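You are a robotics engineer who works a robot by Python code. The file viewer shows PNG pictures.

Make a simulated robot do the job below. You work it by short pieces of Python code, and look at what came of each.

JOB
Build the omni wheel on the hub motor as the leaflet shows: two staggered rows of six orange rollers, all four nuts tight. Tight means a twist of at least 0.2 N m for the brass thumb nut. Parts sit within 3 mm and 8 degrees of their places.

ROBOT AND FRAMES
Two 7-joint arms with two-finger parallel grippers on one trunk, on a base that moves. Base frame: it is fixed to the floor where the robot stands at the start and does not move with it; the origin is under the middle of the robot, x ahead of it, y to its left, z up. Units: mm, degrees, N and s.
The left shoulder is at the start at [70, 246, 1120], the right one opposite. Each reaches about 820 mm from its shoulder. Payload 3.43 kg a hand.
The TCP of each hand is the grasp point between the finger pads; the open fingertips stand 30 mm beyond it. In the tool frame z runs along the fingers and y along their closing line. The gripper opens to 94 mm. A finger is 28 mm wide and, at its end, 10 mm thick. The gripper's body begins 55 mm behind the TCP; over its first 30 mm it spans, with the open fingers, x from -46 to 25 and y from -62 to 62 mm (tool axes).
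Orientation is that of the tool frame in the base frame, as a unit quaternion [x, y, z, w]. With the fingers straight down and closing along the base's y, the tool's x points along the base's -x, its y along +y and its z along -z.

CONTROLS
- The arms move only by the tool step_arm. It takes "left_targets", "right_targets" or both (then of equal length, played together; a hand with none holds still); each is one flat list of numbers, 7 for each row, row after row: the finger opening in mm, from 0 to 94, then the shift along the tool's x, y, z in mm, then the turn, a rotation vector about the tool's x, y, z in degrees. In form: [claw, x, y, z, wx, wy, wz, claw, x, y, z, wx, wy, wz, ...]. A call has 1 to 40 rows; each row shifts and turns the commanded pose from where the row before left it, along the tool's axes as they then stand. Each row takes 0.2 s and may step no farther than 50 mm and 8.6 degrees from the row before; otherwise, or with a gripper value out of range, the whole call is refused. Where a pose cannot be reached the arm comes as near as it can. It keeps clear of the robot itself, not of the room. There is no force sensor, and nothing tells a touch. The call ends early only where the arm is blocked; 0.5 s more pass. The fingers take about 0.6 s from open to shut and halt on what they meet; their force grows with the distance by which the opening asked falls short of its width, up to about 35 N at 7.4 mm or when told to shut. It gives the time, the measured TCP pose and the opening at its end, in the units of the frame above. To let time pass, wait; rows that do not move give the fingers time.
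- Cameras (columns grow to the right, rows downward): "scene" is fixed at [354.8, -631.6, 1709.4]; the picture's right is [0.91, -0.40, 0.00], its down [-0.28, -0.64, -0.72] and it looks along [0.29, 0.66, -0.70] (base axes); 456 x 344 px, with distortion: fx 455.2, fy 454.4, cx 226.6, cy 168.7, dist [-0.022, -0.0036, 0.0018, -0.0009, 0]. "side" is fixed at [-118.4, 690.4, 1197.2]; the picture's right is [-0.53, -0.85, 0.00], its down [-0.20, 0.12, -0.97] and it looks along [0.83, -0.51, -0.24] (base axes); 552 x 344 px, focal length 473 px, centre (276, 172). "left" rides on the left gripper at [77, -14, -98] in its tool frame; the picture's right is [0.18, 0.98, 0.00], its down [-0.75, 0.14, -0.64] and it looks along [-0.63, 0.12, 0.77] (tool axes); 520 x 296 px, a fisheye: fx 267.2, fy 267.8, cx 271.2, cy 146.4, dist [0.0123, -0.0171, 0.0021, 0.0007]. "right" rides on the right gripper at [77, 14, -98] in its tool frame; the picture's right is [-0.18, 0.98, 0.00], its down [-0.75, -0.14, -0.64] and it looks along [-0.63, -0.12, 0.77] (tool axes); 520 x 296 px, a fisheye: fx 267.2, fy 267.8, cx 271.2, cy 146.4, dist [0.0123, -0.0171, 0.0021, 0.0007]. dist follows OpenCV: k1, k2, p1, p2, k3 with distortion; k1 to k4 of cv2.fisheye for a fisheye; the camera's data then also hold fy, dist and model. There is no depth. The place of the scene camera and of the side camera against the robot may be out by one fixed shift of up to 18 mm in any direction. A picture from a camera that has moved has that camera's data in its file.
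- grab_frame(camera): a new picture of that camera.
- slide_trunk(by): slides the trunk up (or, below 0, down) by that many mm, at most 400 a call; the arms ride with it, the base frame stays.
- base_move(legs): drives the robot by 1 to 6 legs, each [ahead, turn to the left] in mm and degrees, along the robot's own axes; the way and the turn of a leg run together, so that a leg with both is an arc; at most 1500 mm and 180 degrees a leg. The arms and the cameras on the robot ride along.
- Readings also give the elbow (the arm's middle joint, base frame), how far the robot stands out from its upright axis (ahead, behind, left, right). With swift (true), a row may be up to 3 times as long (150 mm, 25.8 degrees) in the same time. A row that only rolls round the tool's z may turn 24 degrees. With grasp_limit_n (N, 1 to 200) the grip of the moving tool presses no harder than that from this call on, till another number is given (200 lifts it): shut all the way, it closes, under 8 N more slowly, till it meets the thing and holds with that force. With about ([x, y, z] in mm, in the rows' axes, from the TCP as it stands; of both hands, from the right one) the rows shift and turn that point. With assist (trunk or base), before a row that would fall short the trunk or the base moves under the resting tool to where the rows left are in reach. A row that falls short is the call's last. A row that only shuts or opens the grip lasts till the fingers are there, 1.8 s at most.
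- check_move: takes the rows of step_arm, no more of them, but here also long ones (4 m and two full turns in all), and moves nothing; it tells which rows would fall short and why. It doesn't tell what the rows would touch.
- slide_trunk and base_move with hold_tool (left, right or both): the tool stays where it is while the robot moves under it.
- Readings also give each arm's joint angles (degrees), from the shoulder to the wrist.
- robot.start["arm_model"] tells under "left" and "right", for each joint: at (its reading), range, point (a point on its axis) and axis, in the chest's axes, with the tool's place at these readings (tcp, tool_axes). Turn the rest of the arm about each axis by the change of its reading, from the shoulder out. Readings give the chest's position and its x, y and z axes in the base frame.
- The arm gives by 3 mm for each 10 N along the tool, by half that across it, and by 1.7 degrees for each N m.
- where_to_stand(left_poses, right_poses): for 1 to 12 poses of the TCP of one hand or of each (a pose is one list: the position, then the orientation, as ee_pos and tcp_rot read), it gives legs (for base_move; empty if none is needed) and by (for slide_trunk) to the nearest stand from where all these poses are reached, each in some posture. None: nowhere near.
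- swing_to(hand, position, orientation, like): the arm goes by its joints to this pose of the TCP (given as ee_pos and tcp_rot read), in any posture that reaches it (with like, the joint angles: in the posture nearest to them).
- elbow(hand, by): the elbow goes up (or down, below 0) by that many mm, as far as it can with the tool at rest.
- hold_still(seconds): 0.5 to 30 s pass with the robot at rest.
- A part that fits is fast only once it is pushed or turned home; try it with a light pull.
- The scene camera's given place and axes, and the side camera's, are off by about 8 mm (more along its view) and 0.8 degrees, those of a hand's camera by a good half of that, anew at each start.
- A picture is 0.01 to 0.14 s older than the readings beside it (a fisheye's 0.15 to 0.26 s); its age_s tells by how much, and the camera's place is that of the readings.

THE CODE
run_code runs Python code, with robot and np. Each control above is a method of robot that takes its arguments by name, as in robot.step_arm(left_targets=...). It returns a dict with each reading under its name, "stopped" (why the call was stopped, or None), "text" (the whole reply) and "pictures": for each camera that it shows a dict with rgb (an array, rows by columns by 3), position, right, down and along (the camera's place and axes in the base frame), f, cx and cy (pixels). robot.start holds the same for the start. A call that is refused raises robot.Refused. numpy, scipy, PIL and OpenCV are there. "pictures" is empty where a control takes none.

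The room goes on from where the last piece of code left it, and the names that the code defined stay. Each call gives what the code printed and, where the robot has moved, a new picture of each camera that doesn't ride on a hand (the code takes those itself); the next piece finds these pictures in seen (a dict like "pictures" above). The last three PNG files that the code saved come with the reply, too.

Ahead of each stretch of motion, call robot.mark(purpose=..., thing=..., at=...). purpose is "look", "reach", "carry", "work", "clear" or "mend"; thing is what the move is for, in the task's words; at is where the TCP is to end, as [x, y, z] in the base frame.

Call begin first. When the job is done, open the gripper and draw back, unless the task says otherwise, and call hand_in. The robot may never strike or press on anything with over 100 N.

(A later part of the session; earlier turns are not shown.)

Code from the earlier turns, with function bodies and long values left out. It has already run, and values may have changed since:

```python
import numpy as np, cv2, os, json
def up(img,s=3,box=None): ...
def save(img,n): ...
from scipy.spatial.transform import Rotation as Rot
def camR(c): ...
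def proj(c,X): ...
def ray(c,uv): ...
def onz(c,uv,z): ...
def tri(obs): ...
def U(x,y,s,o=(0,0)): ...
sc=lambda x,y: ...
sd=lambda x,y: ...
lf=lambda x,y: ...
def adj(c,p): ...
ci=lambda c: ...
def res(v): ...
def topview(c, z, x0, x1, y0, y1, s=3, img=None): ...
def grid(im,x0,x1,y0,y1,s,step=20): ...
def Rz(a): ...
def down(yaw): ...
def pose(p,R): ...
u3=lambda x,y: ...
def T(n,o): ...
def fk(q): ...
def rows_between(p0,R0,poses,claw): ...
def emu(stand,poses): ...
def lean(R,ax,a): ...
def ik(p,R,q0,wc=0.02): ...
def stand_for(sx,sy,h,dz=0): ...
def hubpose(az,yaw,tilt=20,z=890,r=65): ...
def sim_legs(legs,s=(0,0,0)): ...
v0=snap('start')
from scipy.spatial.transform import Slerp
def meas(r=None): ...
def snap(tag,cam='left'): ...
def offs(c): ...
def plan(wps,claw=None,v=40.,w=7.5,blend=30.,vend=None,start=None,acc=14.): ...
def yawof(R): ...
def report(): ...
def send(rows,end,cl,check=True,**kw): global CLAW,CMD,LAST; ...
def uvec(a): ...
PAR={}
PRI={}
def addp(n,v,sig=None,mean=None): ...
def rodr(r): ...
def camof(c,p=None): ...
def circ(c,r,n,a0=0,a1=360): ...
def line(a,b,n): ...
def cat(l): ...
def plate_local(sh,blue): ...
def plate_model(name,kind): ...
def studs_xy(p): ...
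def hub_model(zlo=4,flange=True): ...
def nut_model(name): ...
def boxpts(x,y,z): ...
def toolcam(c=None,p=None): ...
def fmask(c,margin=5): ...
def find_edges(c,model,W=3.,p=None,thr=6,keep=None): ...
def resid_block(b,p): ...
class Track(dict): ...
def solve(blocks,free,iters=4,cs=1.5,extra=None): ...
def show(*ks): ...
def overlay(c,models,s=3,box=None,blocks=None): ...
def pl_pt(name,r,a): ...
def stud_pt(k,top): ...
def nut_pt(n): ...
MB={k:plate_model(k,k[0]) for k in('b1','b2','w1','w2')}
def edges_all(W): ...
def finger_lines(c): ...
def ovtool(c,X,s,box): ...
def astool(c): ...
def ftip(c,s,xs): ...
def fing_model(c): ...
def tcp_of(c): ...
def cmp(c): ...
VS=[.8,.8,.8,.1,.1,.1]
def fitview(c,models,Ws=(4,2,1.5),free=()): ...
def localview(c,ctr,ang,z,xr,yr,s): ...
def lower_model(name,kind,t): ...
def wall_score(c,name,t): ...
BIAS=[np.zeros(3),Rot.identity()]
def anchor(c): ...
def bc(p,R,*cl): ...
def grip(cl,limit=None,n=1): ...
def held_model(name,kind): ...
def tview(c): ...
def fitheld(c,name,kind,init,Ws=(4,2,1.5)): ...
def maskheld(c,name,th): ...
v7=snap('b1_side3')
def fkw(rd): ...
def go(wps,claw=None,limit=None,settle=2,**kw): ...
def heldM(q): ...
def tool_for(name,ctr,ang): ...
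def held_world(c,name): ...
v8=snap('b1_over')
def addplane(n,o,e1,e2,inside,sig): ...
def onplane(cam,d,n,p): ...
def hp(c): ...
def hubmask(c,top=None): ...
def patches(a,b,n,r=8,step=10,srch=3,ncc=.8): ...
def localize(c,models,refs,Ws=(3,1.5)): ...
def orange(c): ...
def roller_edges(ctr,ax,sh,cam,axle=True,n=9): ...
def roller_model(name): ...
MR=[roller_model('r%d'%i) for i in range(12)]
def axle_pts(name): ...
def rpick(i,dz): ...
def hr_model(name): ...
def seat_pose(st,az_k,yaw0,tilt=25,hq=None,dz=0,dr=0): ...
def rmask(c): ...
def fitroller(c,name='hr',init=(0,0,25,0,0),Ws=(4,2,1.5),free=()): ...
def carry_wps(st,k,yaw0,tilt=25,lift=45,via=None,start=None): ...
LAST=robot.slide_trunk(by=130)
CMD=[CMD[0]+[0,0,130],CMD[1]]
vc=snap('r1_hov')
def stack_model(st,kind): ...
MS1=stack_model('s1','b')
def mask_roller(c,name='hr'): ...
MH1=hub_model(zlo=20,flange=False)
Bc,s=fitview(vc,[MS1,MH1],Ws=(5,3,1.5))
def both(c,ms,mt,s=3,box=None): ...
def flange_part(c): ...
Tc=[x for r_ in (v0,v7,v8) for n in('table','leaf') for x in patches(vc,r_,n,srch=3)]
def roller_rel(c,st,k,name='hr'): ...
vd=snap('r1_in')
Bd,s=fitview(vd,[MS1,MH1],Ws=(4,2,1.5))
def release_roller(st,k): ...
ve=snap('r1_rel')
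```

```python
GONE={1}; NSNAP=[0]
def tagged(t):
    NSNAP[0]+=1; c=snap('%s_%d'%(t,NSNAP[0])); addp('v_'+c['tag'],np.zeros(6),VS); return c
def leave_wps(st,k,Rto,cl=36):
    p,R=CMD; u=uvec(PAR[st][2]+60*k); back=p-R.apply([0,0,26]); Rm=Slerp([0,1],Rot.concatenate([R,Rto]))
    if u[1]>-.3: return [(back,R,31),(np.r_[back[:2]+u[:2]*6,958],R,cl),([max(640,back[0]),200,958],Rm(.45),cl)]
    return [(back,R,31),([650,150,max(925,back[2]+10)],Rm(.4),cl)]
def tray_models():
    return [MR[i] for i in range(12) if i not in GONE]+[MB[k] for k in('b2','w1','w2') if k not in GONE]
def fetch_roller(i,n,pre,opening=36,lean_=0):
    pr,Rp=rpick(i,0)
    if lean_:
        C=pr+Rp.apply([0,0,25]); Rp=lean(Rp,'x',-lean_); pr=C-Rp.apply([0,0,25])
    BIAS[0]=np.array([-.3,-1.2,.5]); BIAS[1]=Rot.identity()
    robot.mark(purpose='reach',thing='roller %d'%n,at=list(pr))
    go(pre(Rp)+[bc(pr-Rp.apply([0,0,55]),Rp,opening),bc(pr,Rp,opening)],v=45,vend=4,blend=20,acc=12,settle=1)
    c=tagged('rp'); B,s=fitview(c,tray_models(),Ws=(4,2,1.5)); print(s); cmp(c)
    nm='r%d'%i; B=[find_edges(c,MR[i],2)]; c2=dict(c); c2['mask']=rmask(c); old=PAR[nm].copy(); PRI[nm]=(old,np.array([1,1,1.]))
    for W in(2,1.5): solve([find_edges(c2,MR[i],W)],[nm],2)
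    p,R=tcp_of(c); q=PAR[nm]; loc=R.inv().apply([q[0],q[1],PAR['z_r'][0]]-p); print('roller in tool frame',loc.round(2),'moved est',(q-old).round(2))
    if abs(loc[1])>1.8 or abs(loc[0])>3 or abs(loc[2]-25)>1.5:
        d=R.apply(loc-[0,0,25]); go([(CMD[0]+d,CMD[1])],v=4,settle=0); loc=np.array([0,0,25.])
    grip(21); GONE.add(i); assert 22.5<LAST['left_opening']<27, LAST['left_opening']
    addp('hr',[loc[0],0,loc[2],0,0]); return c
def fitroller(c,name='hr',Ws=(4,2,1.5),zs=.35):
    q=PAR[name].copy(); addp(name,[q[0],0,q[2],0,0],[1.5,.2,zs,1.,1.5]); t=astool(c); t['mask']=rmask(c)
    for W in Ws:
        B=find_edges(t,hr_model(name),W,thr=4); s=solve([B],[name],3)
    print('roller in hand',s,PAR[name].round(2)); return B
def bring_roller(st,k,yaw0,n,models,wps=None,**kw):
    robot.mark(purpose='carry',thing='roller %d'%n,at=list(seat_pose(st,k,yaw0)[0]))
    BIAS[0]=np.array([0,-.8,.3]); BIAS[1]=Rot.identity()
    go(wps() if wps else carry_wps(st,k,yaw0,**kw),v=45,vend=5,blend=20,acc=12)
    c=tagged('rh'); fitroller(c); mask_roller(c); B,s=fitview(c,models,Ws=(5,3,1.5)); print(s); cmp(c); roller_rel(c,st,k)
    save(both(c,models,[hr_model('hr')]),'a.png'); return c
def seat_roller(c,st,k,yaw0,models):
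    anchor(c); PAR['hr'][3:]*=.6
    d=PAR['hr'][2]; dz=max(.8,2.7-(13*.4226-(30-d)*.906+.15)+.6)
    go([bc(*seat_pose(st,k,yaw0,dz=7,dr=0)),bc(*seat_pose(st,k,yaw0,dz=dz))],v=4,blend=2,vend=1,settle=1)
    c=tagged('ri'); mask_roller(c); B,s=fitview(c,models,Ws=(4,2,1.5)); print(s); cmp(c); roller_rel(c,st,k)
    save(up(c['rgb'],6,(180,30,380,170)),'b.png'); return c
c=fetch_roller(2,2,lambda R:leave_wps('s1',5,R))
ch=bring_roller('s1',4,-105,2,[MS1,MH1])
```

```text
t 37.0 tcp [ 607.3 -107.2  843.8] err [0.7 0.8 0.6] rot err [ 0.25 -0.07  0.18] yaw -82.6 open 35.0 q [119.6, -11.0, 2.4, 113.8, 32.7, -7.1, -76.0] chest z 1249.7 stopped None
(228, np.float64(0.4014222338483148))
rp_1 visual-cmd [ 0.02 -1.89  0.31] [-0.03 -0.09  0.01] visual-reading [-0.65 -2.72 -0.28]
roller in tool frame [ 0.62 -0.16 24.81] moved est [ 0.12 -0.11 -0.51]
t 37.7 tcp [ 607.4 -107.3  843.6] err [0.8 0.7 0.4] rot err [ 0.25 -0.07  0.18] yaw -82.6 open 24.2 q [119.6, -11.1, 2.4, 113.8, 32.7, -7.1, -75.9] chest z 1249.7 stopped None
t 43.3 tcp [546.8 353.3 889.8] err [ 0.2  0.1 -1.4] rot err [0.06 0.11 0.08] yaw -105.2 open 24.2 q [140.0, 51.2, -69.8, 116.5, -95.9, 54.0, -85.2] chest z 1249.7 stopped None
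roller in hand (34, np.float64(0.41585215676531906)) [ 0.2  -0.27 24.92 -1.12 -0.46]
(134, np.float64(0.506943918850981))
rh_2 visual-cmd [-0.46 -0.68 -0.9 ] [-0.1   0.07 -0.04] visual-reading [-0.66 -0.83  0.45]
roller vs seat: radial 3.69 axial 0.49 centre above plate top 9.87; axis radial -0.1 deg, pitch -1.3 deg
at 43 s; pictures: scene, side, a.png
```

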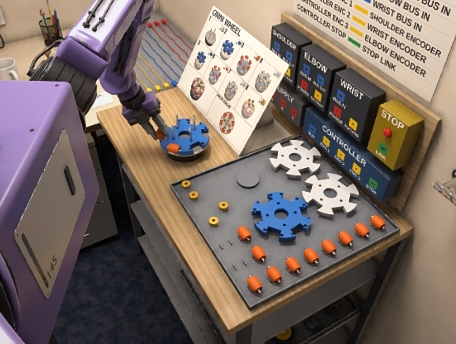

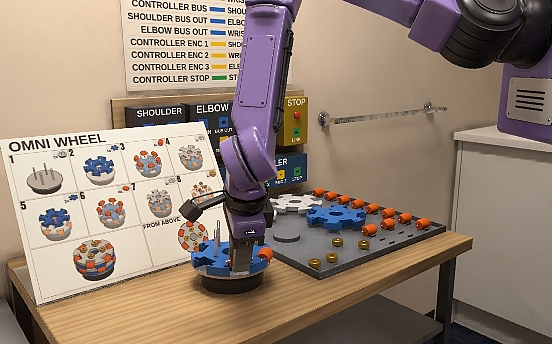

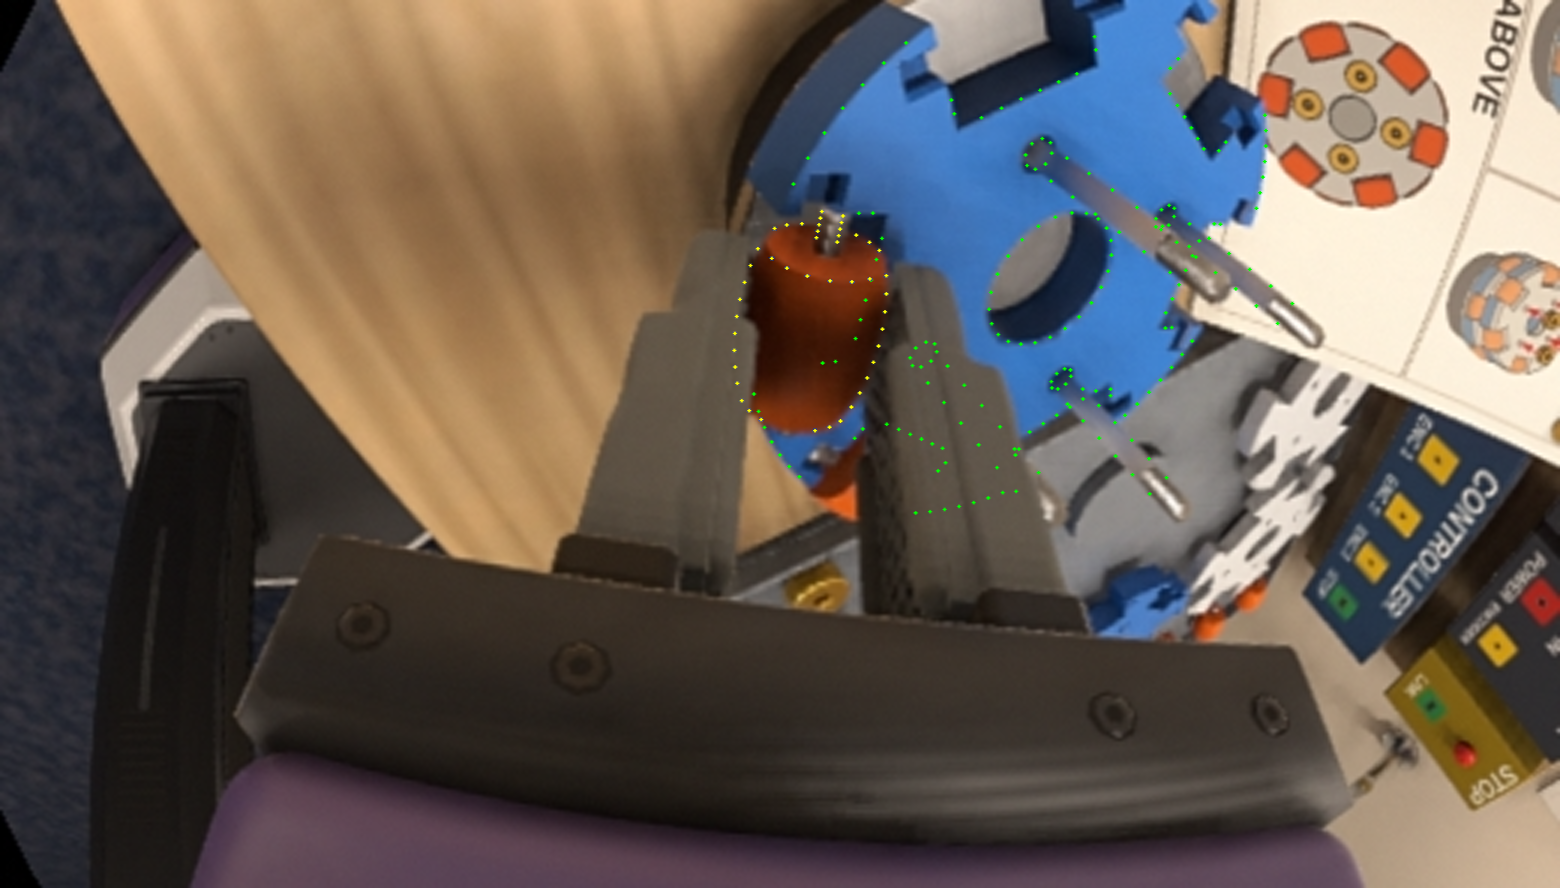

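```python
ci_=seat_roller(ch,'s1',4,-105,[MS1,MH1])
```

```text
t 44.5 tcp [549.9 352.1 880.1] err [-0.3 -0.2 -0.7] rot err [0.05 0.11 0.03] yaw -105.6 open 24.2 q [139.6, 52.8, -68.1, 115.7, -92.9, 52.4, -87.3] chest z 1249.7 stopped None
(125, np.float64(0.4577922306776186))
ri_3 visual-cmd [-0.29 -1.24 -0.31] [-0.08 -0.04 -0.1 ] visual-reading [-0.   -1.03  0.42]
roller vs seat: radial -0.36 axial 0.48 centre above plate top 0.17; axis radial -0.1 deg, pitch 0.1 deg
at 44 s; pictures: scene, side, b.png
```

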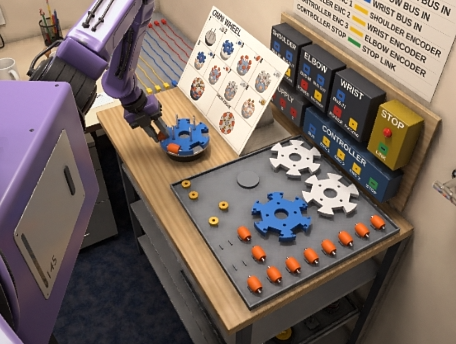

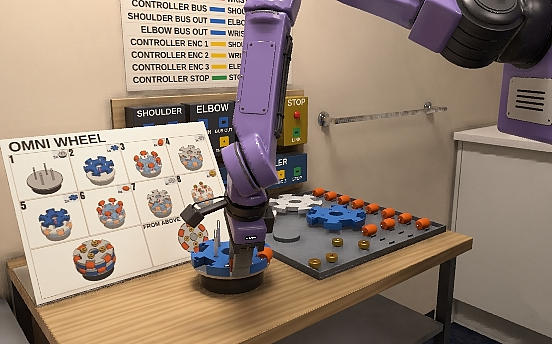

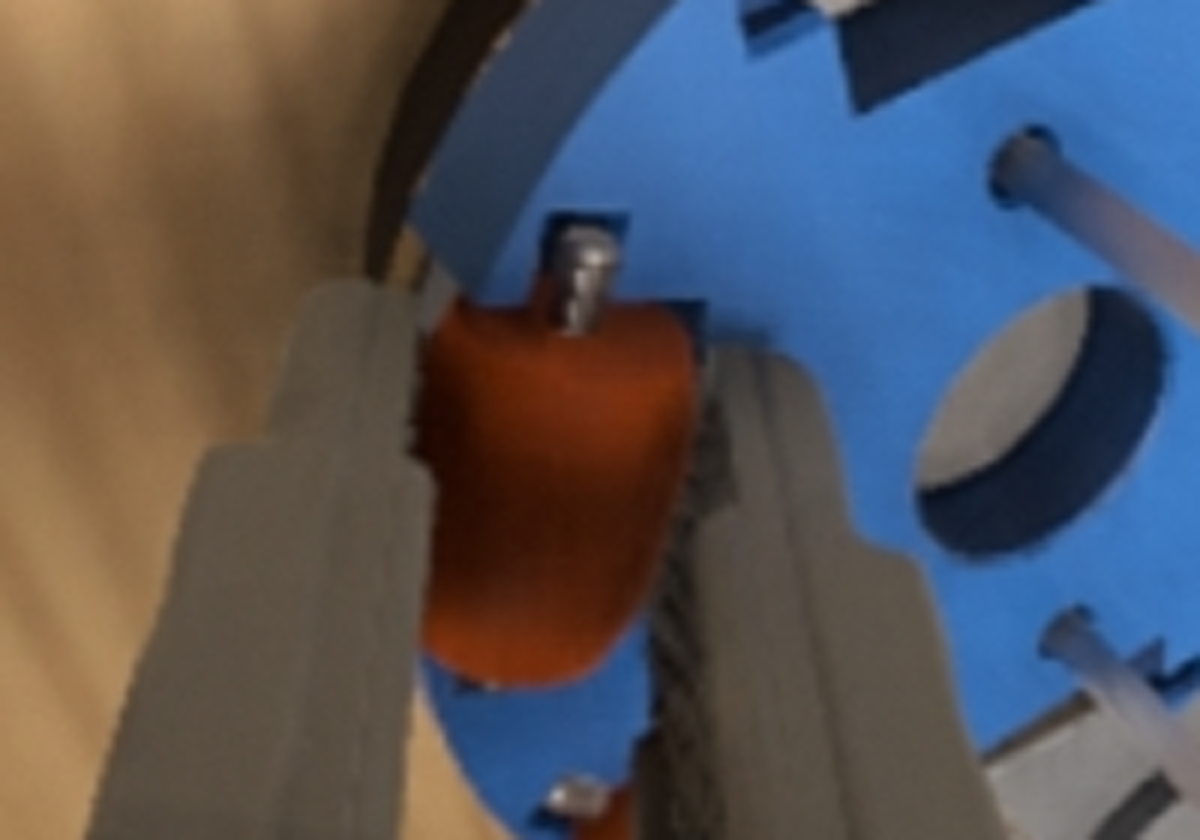

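```python
def seated_model(name):
    def f(p,cam):
        q=p[name]; ax=rodr([0,0,q[3]])@rodr([0,q[4],0])@[1,0,0]; X,T_=roller_edges(q[:3],ax,p['sh_r'],cam)
        r0,r1,hl,ra,al=p['sh_r']; d=cam['position']-q[:3]; ax=ax*np.sign(ax@d); n=np.cross(ax,d); n/=np.linalg.norm(n); e=np.cross(n,ax)
        a=np.radians([-50,-30,-10,10,30,50.]); rad=np.cos(a)[:,None]*e+np.sin(a)[:,None]*n
        return cat([(X,T_),(q[:3]+hl*ax+r1*rad,np.cross(ax,rad))])
    return f
def check_seated(c,st,k,models):
    mask_roller(c); B,s=fitview(c,models,Ws=(4,2,1.5))
    s_=PAR[st]; az=s_[2]+60*k; C=np.array([s_[0],s_[1],PAR['z_'+st][0]-2.7])+64*uvec(az); addp('rs',list(C)+[az+90,0],[2,2,2,4,4])
    c2=dict(c); c2['mask']=rmask(c); ax=uvec(az+90); ax=ax*np.sign(ax@(camof(c)['position']-C))
    keep=lambda X,uv:~(((X-C)@ax>14)&(X[:,2]<PAR['z_'+st][0]+1))
    for W in(3,2,1.5): s=solve([find_edges(c2,seated_model('rs'),W,keep=keep)],['rs'],3)
    d=PAR['rs'][:3]-C; out=np.array([d@uvec(az),d@uvec(az+90),d[2],PAR['rs'][3]-az-90,PAR['rs'][4]]); print('seated: radial,axial,z,yaw,pitch',out.round(1),s)
    save(up(c['rgb'],6,(180,30,380,170)),'b.png'); return out
release_roller('s1',4); o=check_seated(tagged('rr'),'s1',4,[MS1,MH1])
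assert np.abs(o[:3]).max()<2.2 and np.abs(o[3:]).max()<5
c=fetch_roller(0,3,lambda R:leave_wps('s1',4,R))
ch=bring_roller('s1',3,14,3,[MS1,MH1])
```

```text
t 45.5 tcp [548.1 353.1 880.5] err [-0.7  0.4  0.4] rot err [0.05 0.11 0.03] yaw -105.6 open 30.9 q [139.6, 53.0, -68.3, 115.7, -93.0, 52.6, -87.5] chest z 1249.7 stopped None
seated: radial,axial,z,yaw,pitch [ 0.8 -0.   1.3 -0.5 -0.8] (28, np.float64(0.32142788707601583))
t 50.3 tcp [ 613.9 -174.   843.2] err [-0.9 -0.6 -0. ] rot err [ 0.    0.   -0.04] yaw -82.9 open 35.7 q [114.7, -0.1, 16.8, 104.2, -48.1, -21.9, 7.0] chest z 1248.6 stopped None
(150, np.float64(0.4036677610385087))
rp_5 visual-cmd [-0.99 -2.22  0.42] [-0.14 -0.11 -0.25] visual-reading [-0.12 -1.6   0.43]
roller in tool frame [ 0.97  0.82 24.92] moved est [ 0.06 -0.01 -0.28]
t 50.9 tcp [ 614.  -174.   843.1] err [-0.8 -0.6 -0.1] rot err [ 0.    0.   -0.04] yaw -82.9 open 24.2 q [114.7, -0.1, 16.8, 104.1, -48.1, -22.0, 7.0] chest z 1248.6 stopped None
t 55.4 tcp [603.2 407.5 890. ] err [ 0.4 -1.  -1.3] rot err [ 0.07  0.18 -0.15] yaw 14.6 open 24.2 q [148.6, 64.8, -66.3, 79.8, 52.1, -64.7, -50.3] chest z 1249.7 stopped None
roller in hand (37, np.float64(0.46112780758174354)) [ 1.33  0.04 24.53 -0.88  1.96]
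(130, np.float64(0.5059300344827593))
rh_6 visual-cmd [-0.33 -0.52  0.56] [ 0.31  0.16 -0.16] visual-reading [-0.76  0.52  1.82]
roller vs seat: radial 3.69 axial 0.67 centre above plate top 11.84; axis radial 1.6 deg, pitch -1.5 deg
at 55 s; pictures: scene, side, b.png, a.png
```

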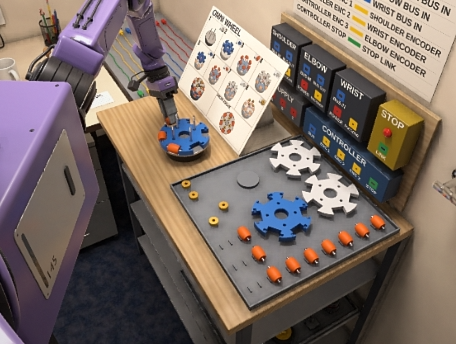

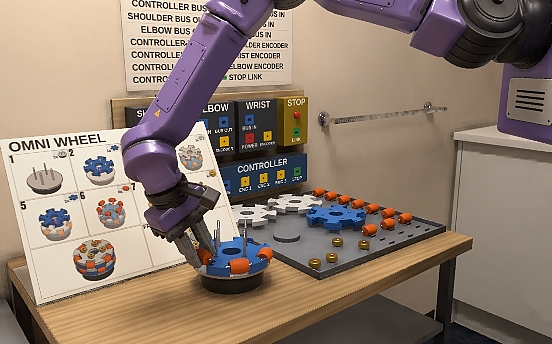

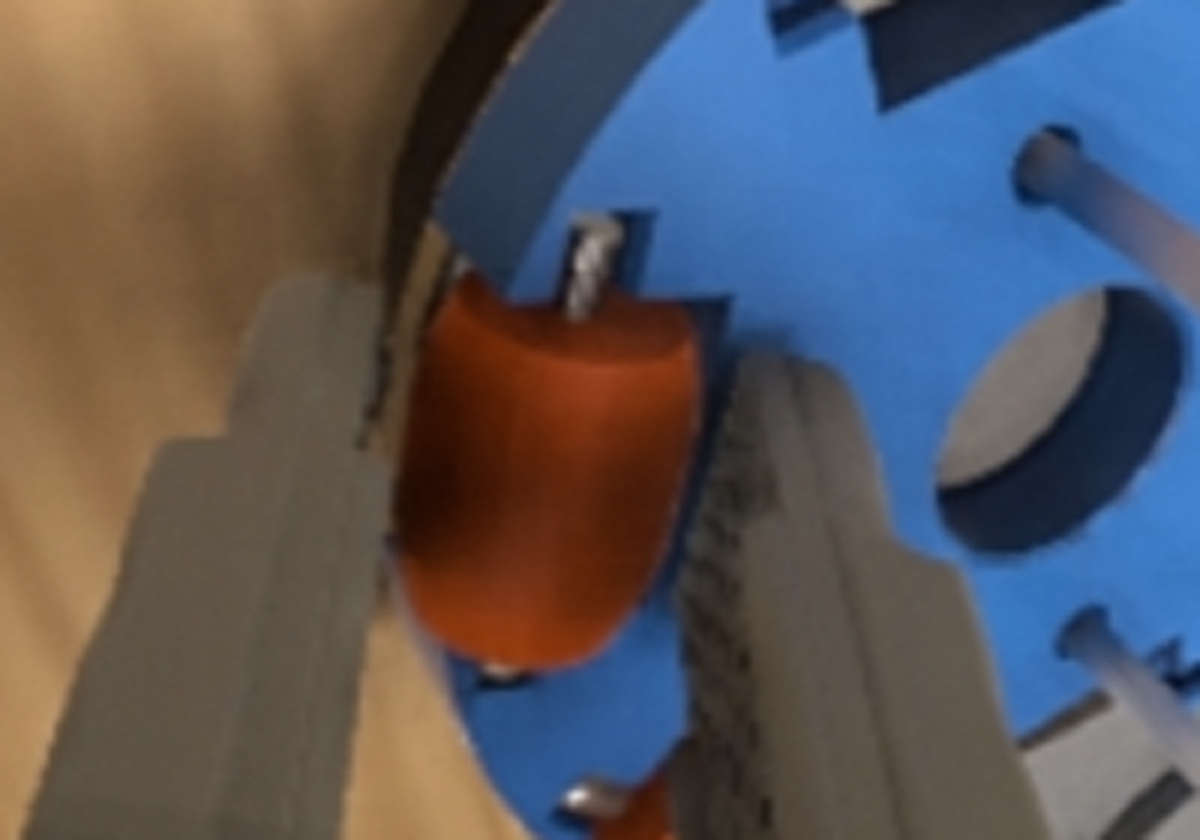

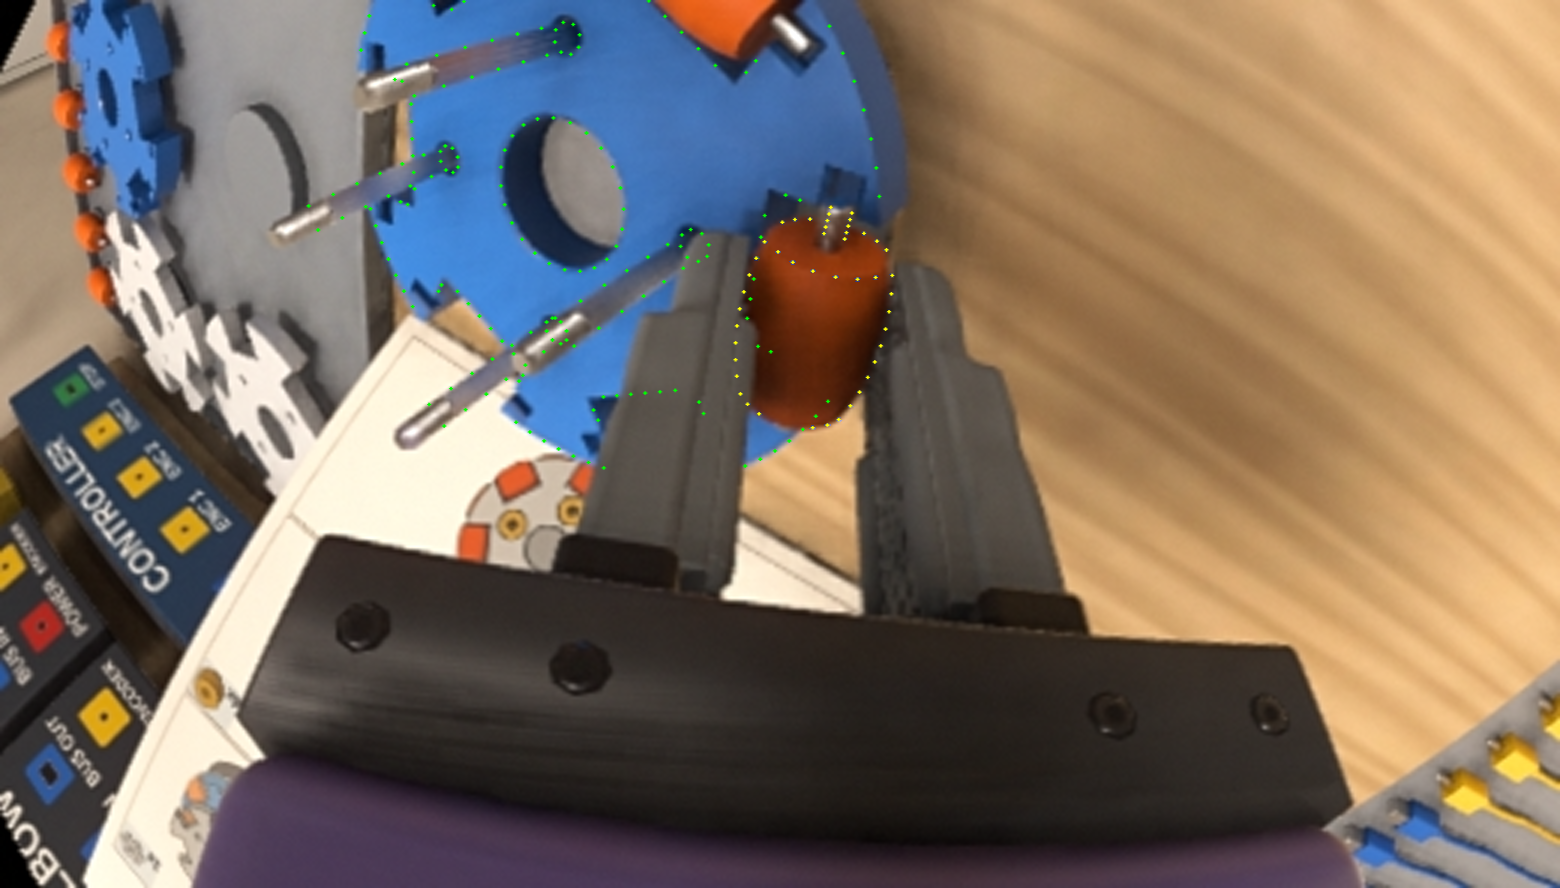

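```python
def seat_roller(c,st,k,yaw0,models):
    anchor(c); PAR['hr'][3:]*=.6
    d=PAR['hr'][2]; dz=max(.8,2.7-(13*.4226-(30-d)*.906+.15))
    go([bc(*seat_pose(st,k,yaw0,dz=7,dr=.2)),bc(*seat_pose(st,k,yaw0,dz=dz))],v=4,blend=2,vend=1,settle=1)
    c=tagged('ri'); mask_roller(c); B,s=fitview(c,models,Ws=(4,2,1.5)); print(s); cmp(c); roller_rel(c,st,k)
    save(up(c['rgb'],6,(180,30,380,170)),'c.png'); return c
ci_=seat_roller(ch,'s1',3,14,[MS1,MH1])
```

```text
t 56.7 tcp [603.4 405.4 879.1] err [-1.1  0.1  0.5] rot err [-0.23  0.2  -0.17] yaw 16.1 open 24.2 q [147.3, 67.1, -64.0, 77.8, 50.7, -64.7, -47.9] chest z 1249.7 stopped None
(129, np.float64(0.47755372561024567))
ri_7 visual-cmd [-1.34  0.    1.15] [ 0.09  0.33 -0.05] visual-reading [-0.26 -0.06  0.69]
roller vs seat: radial 0.70 axial 0.91 centre above plate top -0.07; axis radial -0.1 deg, pitch 0.2 deg
at 57 s; pictures: scene, side, c.png
```

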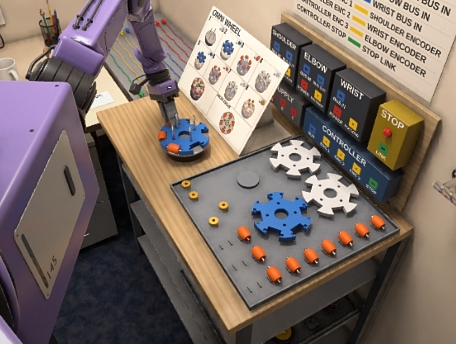

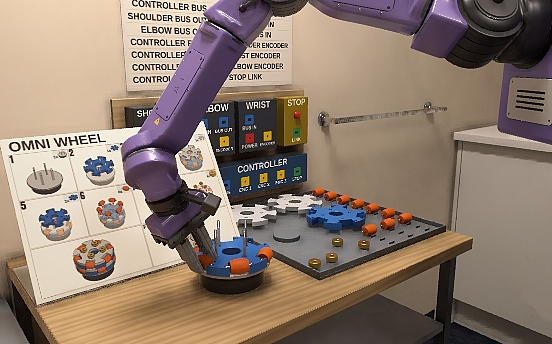

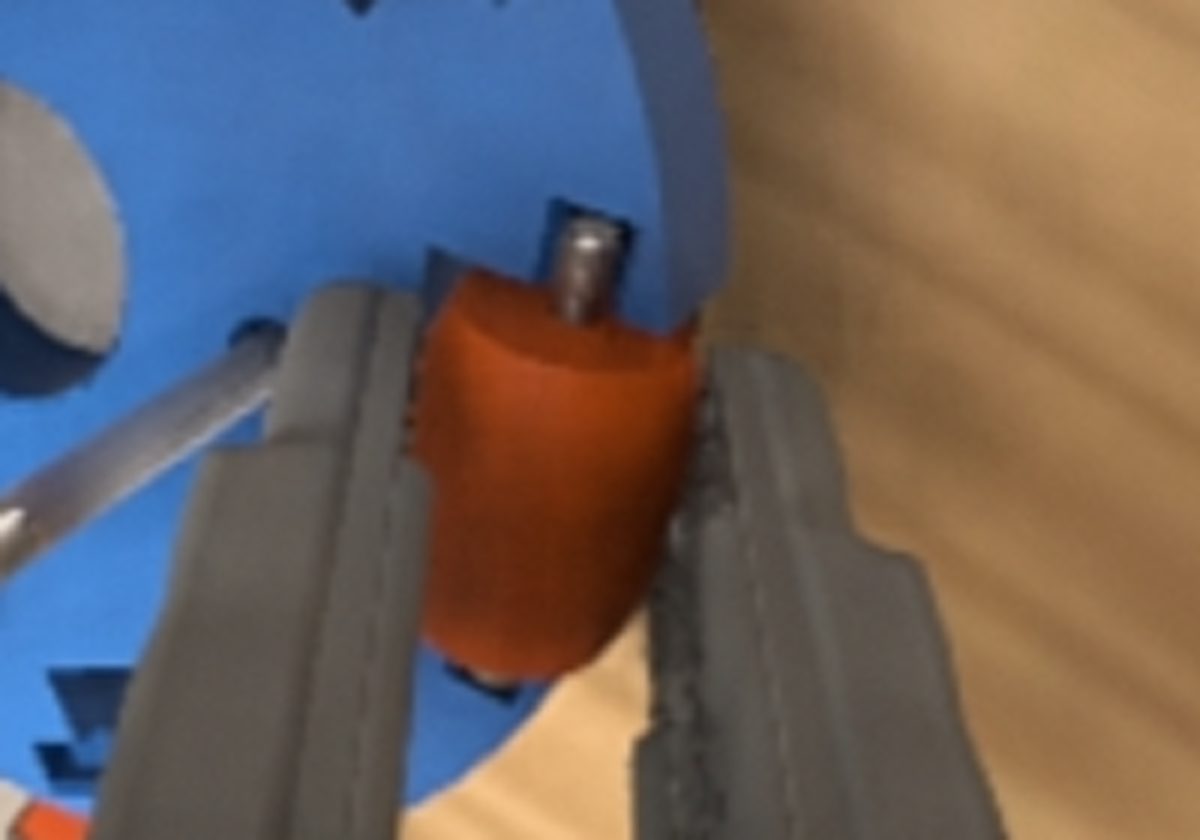

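```python
release_roller('s1',3); o=check_seated(tagged('rr'),'s1',3,[MS1,MH1])
assert np.abs(o[:3]).max()<2.2 and np.abs(o[3:]).max()<5
c=fetch_roller(4,4,lambda R:leave_wps('s1',3,R))
ch=bring_roller('s1',2,-45,4,[MS1,MH1])
```

```text
t 57.5 tcp [604.6 407.4 878.6] err [0.5 0.7 0.6] rot err [-0.23  0.23 -0.06] yaw 16.2 open 31.0 q [147.2, 67.4, -63.9, 77.4, 50.6, -64.8, -47.8] chest z 1249.6 stopped None
seated: radial,axial,z,yaw,pitch [0.7 0.5 1.  0.8 2.1] (30, np.float64(0.39779674198930487))
t 61.9 tcp [ 658.9 -103.6  843. ] err [ 0.8 -1.5 -0.2] rot err [0.15 0.17 0.18] yaw -82.5 open 35.9 q [116.6, -10.0, -3.1, 104.7, 35.4, -16.2, -76.7] chest z 1250.6 stopped None
(241, np.float64(0.5103044921652438))
rp_9 visual-cmd [ 0.72 -1.34  1.25] [0.31 0.3  0.03] visual-reading [-0.04  0.19  1.46]
roller in tool frame [ 0.18 -0.94 25.76] moved est [-0.07  0.05 -0.52]
t 62.7 tcp [ 659.  -103.7  842.9] err [ 0.9 -1.6 -0.3] rot err [0.15 0.17 0.18] yaw -82.5 open 24.2 q [116.7, -10.0, -3.1, 104.7, 35.5, -16.2, -76.6] chest z 1250.6 stopped None
t 67.1 tcp [676.3 388.1 890.6] err [-0.7  0.1 -1.4] rot err [-0.13 -0.23  0.05] yaw -45.4 open 24.1 q [113.5, 60.5, -30.7, 56.9, 35.9, -83.3, -69.7] chest z 1249.4 stopped None
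roller in hand (32, np.float64(0.594119274649564)) [-0.43  0.11 25.42 -0.74  1.64]
(130, np.float64(0.6392143720280259))
rh_10 visual-cmd [-1.13  0.13 -1.14] [ 0.   -0.31  0.01] visual-reading [-0.44 -0.01  0.27]
roller vs seat: radial 3.18 axial 0.76 centre above plate top 10.08; axis radial 1.2 deg, pitch -1.6 deg
at 67 s; pictures: scene, side, b.png, a.png
```

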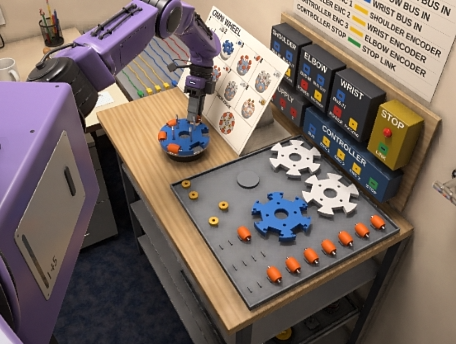

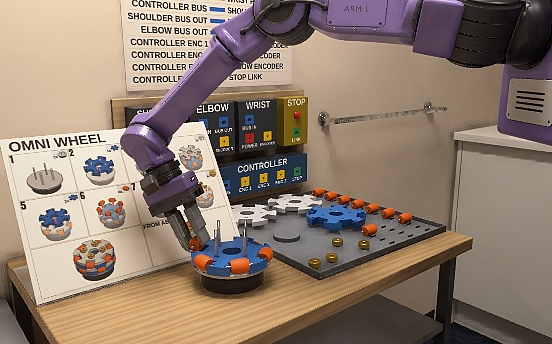

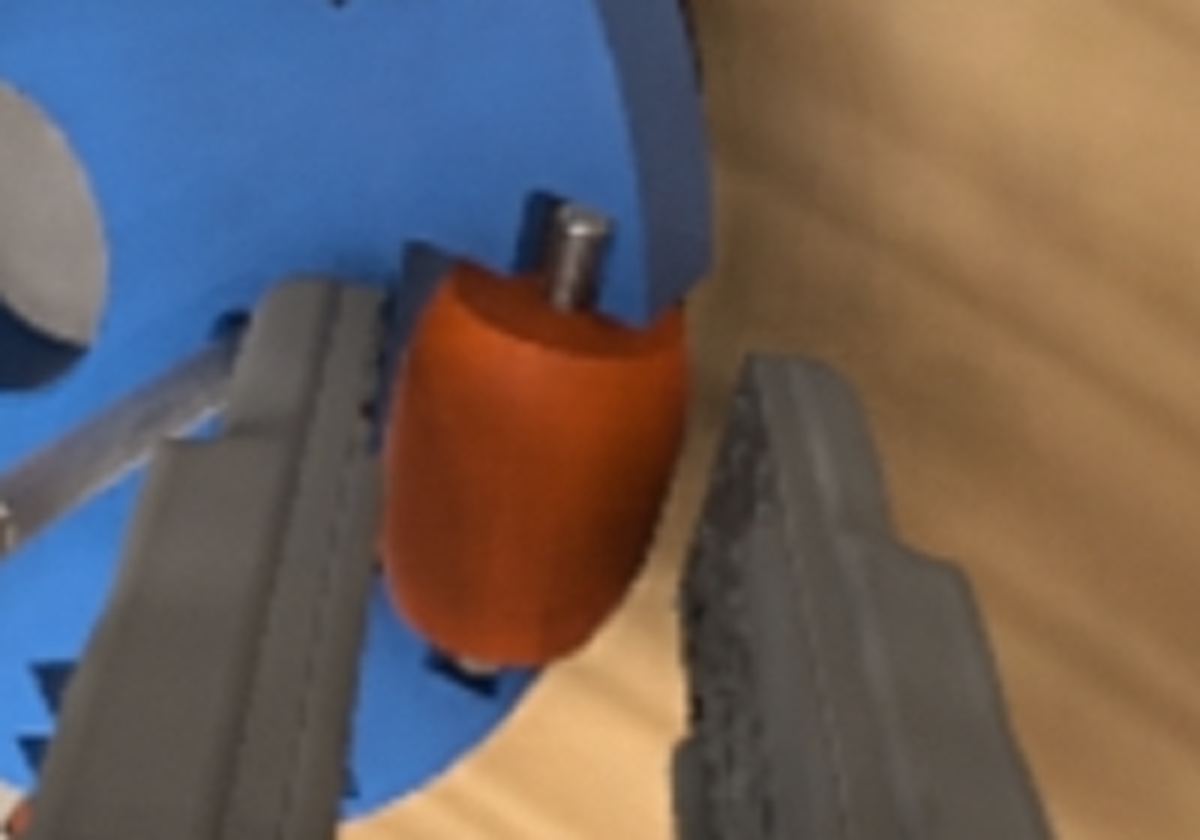

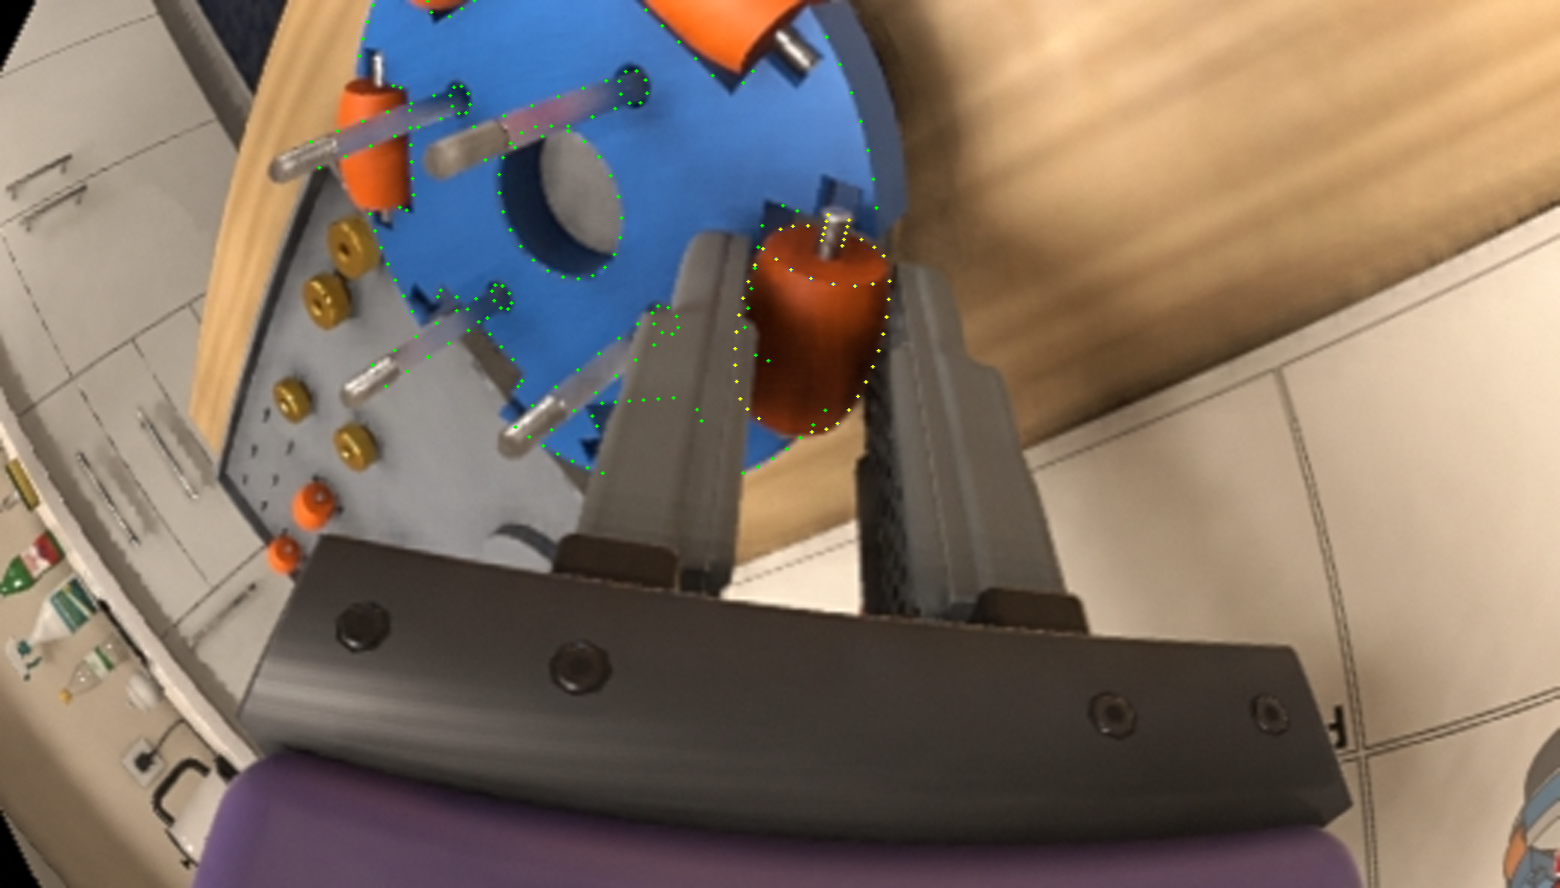

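```python
def carry_wps(st,k,yaw0,tilt=25,lift=45,via=None,start=None):
    p,R=start or CMD; ph,Rh=seat_pose(st,k,yaw0,tilt,dz=14,dr=3); az=PAR[st][2]+60*k; u=uvec(az)
    pre=ph+u*10+[0,0,28]; wps=[(p-R.apply([0,0,lift]),R)] if lift else []
    Rm=Slerp([0,1],Rot.concatenate([R,Rh]))
    if u[1]>0 or u[0]<-.9:   # beyond the studs: pass over them
        zc=960; mid=np.array([max(640,min(700,.5*(p[0]+pre[0]))) if via is None else via[0],205 if via is None else via[1],zc]); wps+=[(mid,Rm(.65))]
        wps+=[(np.r_[pre[:2],zc],Rh)]
    else:
        wps+=[([max(650,min(720,.5*(p[0]+pre[0]))),130,max(915,pre[2])] if via is None else list(via)+[max(925,pre[2])],Rm(.6)),(pre,Rh)]
    return wps+[bc(ph,Rh)]
def leave_wps(st,k,Rto,cl=36,x=650):
    p,R=CMD; u=uvec(PAR[st][2]+60*k); back=p-R.apply([0,0,26]); Rm=Slerp([0,1],Rot.concatenate([R,Rto]))
    if u[1]>0 or u[0]<-.9: return [(back,R,31),(np.r_[back[:2]+u[:2]*6,958],R,cl),([max(x,min(700,back[0])),200,958],Rm(.45),cl)]
    return [(back,R,31),([max(x,back[0]),130,max(920,back[2]+10)],Rm(.4),cl)]
def finish_roller(ch,st,k,yaw0,models):
    c=seat_roller(ch,st,k,yaw0,models)
    p,R=tcp_of(c); s=PAR[st]; az=s[2]+60*k; C=p+R.apply(PAR['hr'][:3])-[s[0],s[1],PAR['z_'+st][0]]
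    assert abs(C@uvec(az)-64)<1.5 and abs(C@uvec(az+90))<1.5 and C[2]<.8
    release_roller(st,k); o=check_seated(tagged('rr'),st,k,models)
    assert np.abs(o[:3]).max()<2.2 and np.abs(o[3:]).max()<5
finish_roller(ch,'s1',2,-45,[MS1,MH1])
c=fetch_roller(5,5,lambda R:leave_wps('s1',2,R))
ch=bring_roller('s1',1,-105,5,[MS1,MH1])
```

```text
t 68.1 tcp [674.6 385.  879. ] err [-0.9 -0.  -1.4] rot err [-0.31 -0.01 -0.02] yaw -44.3 open 24.1 q [110.0, 60.7, -27.9, 55.8, 35.7, -83.3, -68.4] chest z 1249.5 stopped None
(128, np.float64(0.5990079059661666))
ri_11 visual-cmd [-0.93  1.08  0.67] [-0.19 -0.12 -0.07] visual-reading [0.01 1.12 2.08]
roller vs seat: radial 0.70 axial 0.54 centre above plate top 0.37; axis radial 0.1 deg, pitch -0.0 deg
t 68.9 tcp [676.7 385.4 880.5] err [ 0.2 -0.7  0.8] rot err [-0.31 -0.01 -0.02] yaw -44.3 open 30.5 q [109.3, 60.9, -27.2, 55.1, 35.8, -83.6, -68.1] chest z 1249.4 stopped None
seated: radial,axial,z,yaw,pitch [0.  1.3 1.7 0.7 1.9] (29, np.float64(0.26707076920875816))
t 73.5 tcp [ 667.7 -168.3  842.1] err [ 1.5 -0.7 -1.1] rot err [-0.01  0.16  0.34] yaw -82.5 open 35.8 q [114.3, -15.4, 0.0, 95.2, 24.7, -22.5, -55.9] chest z 1251.6 stopped None
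(140, np.float64(0.37338191347998917))
rp_13 visual-cmd [ 0.16 -1.71 -0.93] [-0.03  0.    0.15] visual-reading [-1.32 -0.96  0.18]
roller in tool frame [ 0.45 -0.37 23.57] moved est [ 0.03 -0.12 -0.49]
t 74.5 tcp [ 665.8 -168.4  843.2] err [-0.4 -0.8 -0. ] rot err [0.08 0.09 0.34] yaw -82.5 open 23.9 q [114.3, -15.4, 0.1, 95.3, 24.7, -22.3, -55.9] chest z 1251.6 stopped None
t 78.3 tcp [694.3 312.5 890.9] err [-1.3 -0.1  0.9] rot err [ 0.04 -0.21  0.22] yaw -105.0 open 23.9 q [119.3, 43.5, -26.9, 77.5, 3.7, -62.4, -103.9] chest z 1248.1 stopped None
roller in hand (31, np.float64(0.36366023490464733)) [ 0.88 -0.15 23.51 -1.34  1.18]
(128, np.float64(0.424668481995263))
rh_14 visual-cmd [-1.13 -0.17 -0.71] [ 0.02 -0.22  0.31] visual-reading [ 0.19 -0.11 -1.58]
roller vs seat: radial 1.71 axial 0.72 centre above plate top 10.37; axis radial 0.2 deg, pitch -1.6 deg
at 78 s; pictures: scene, side, c.png, b.png, a.png
```

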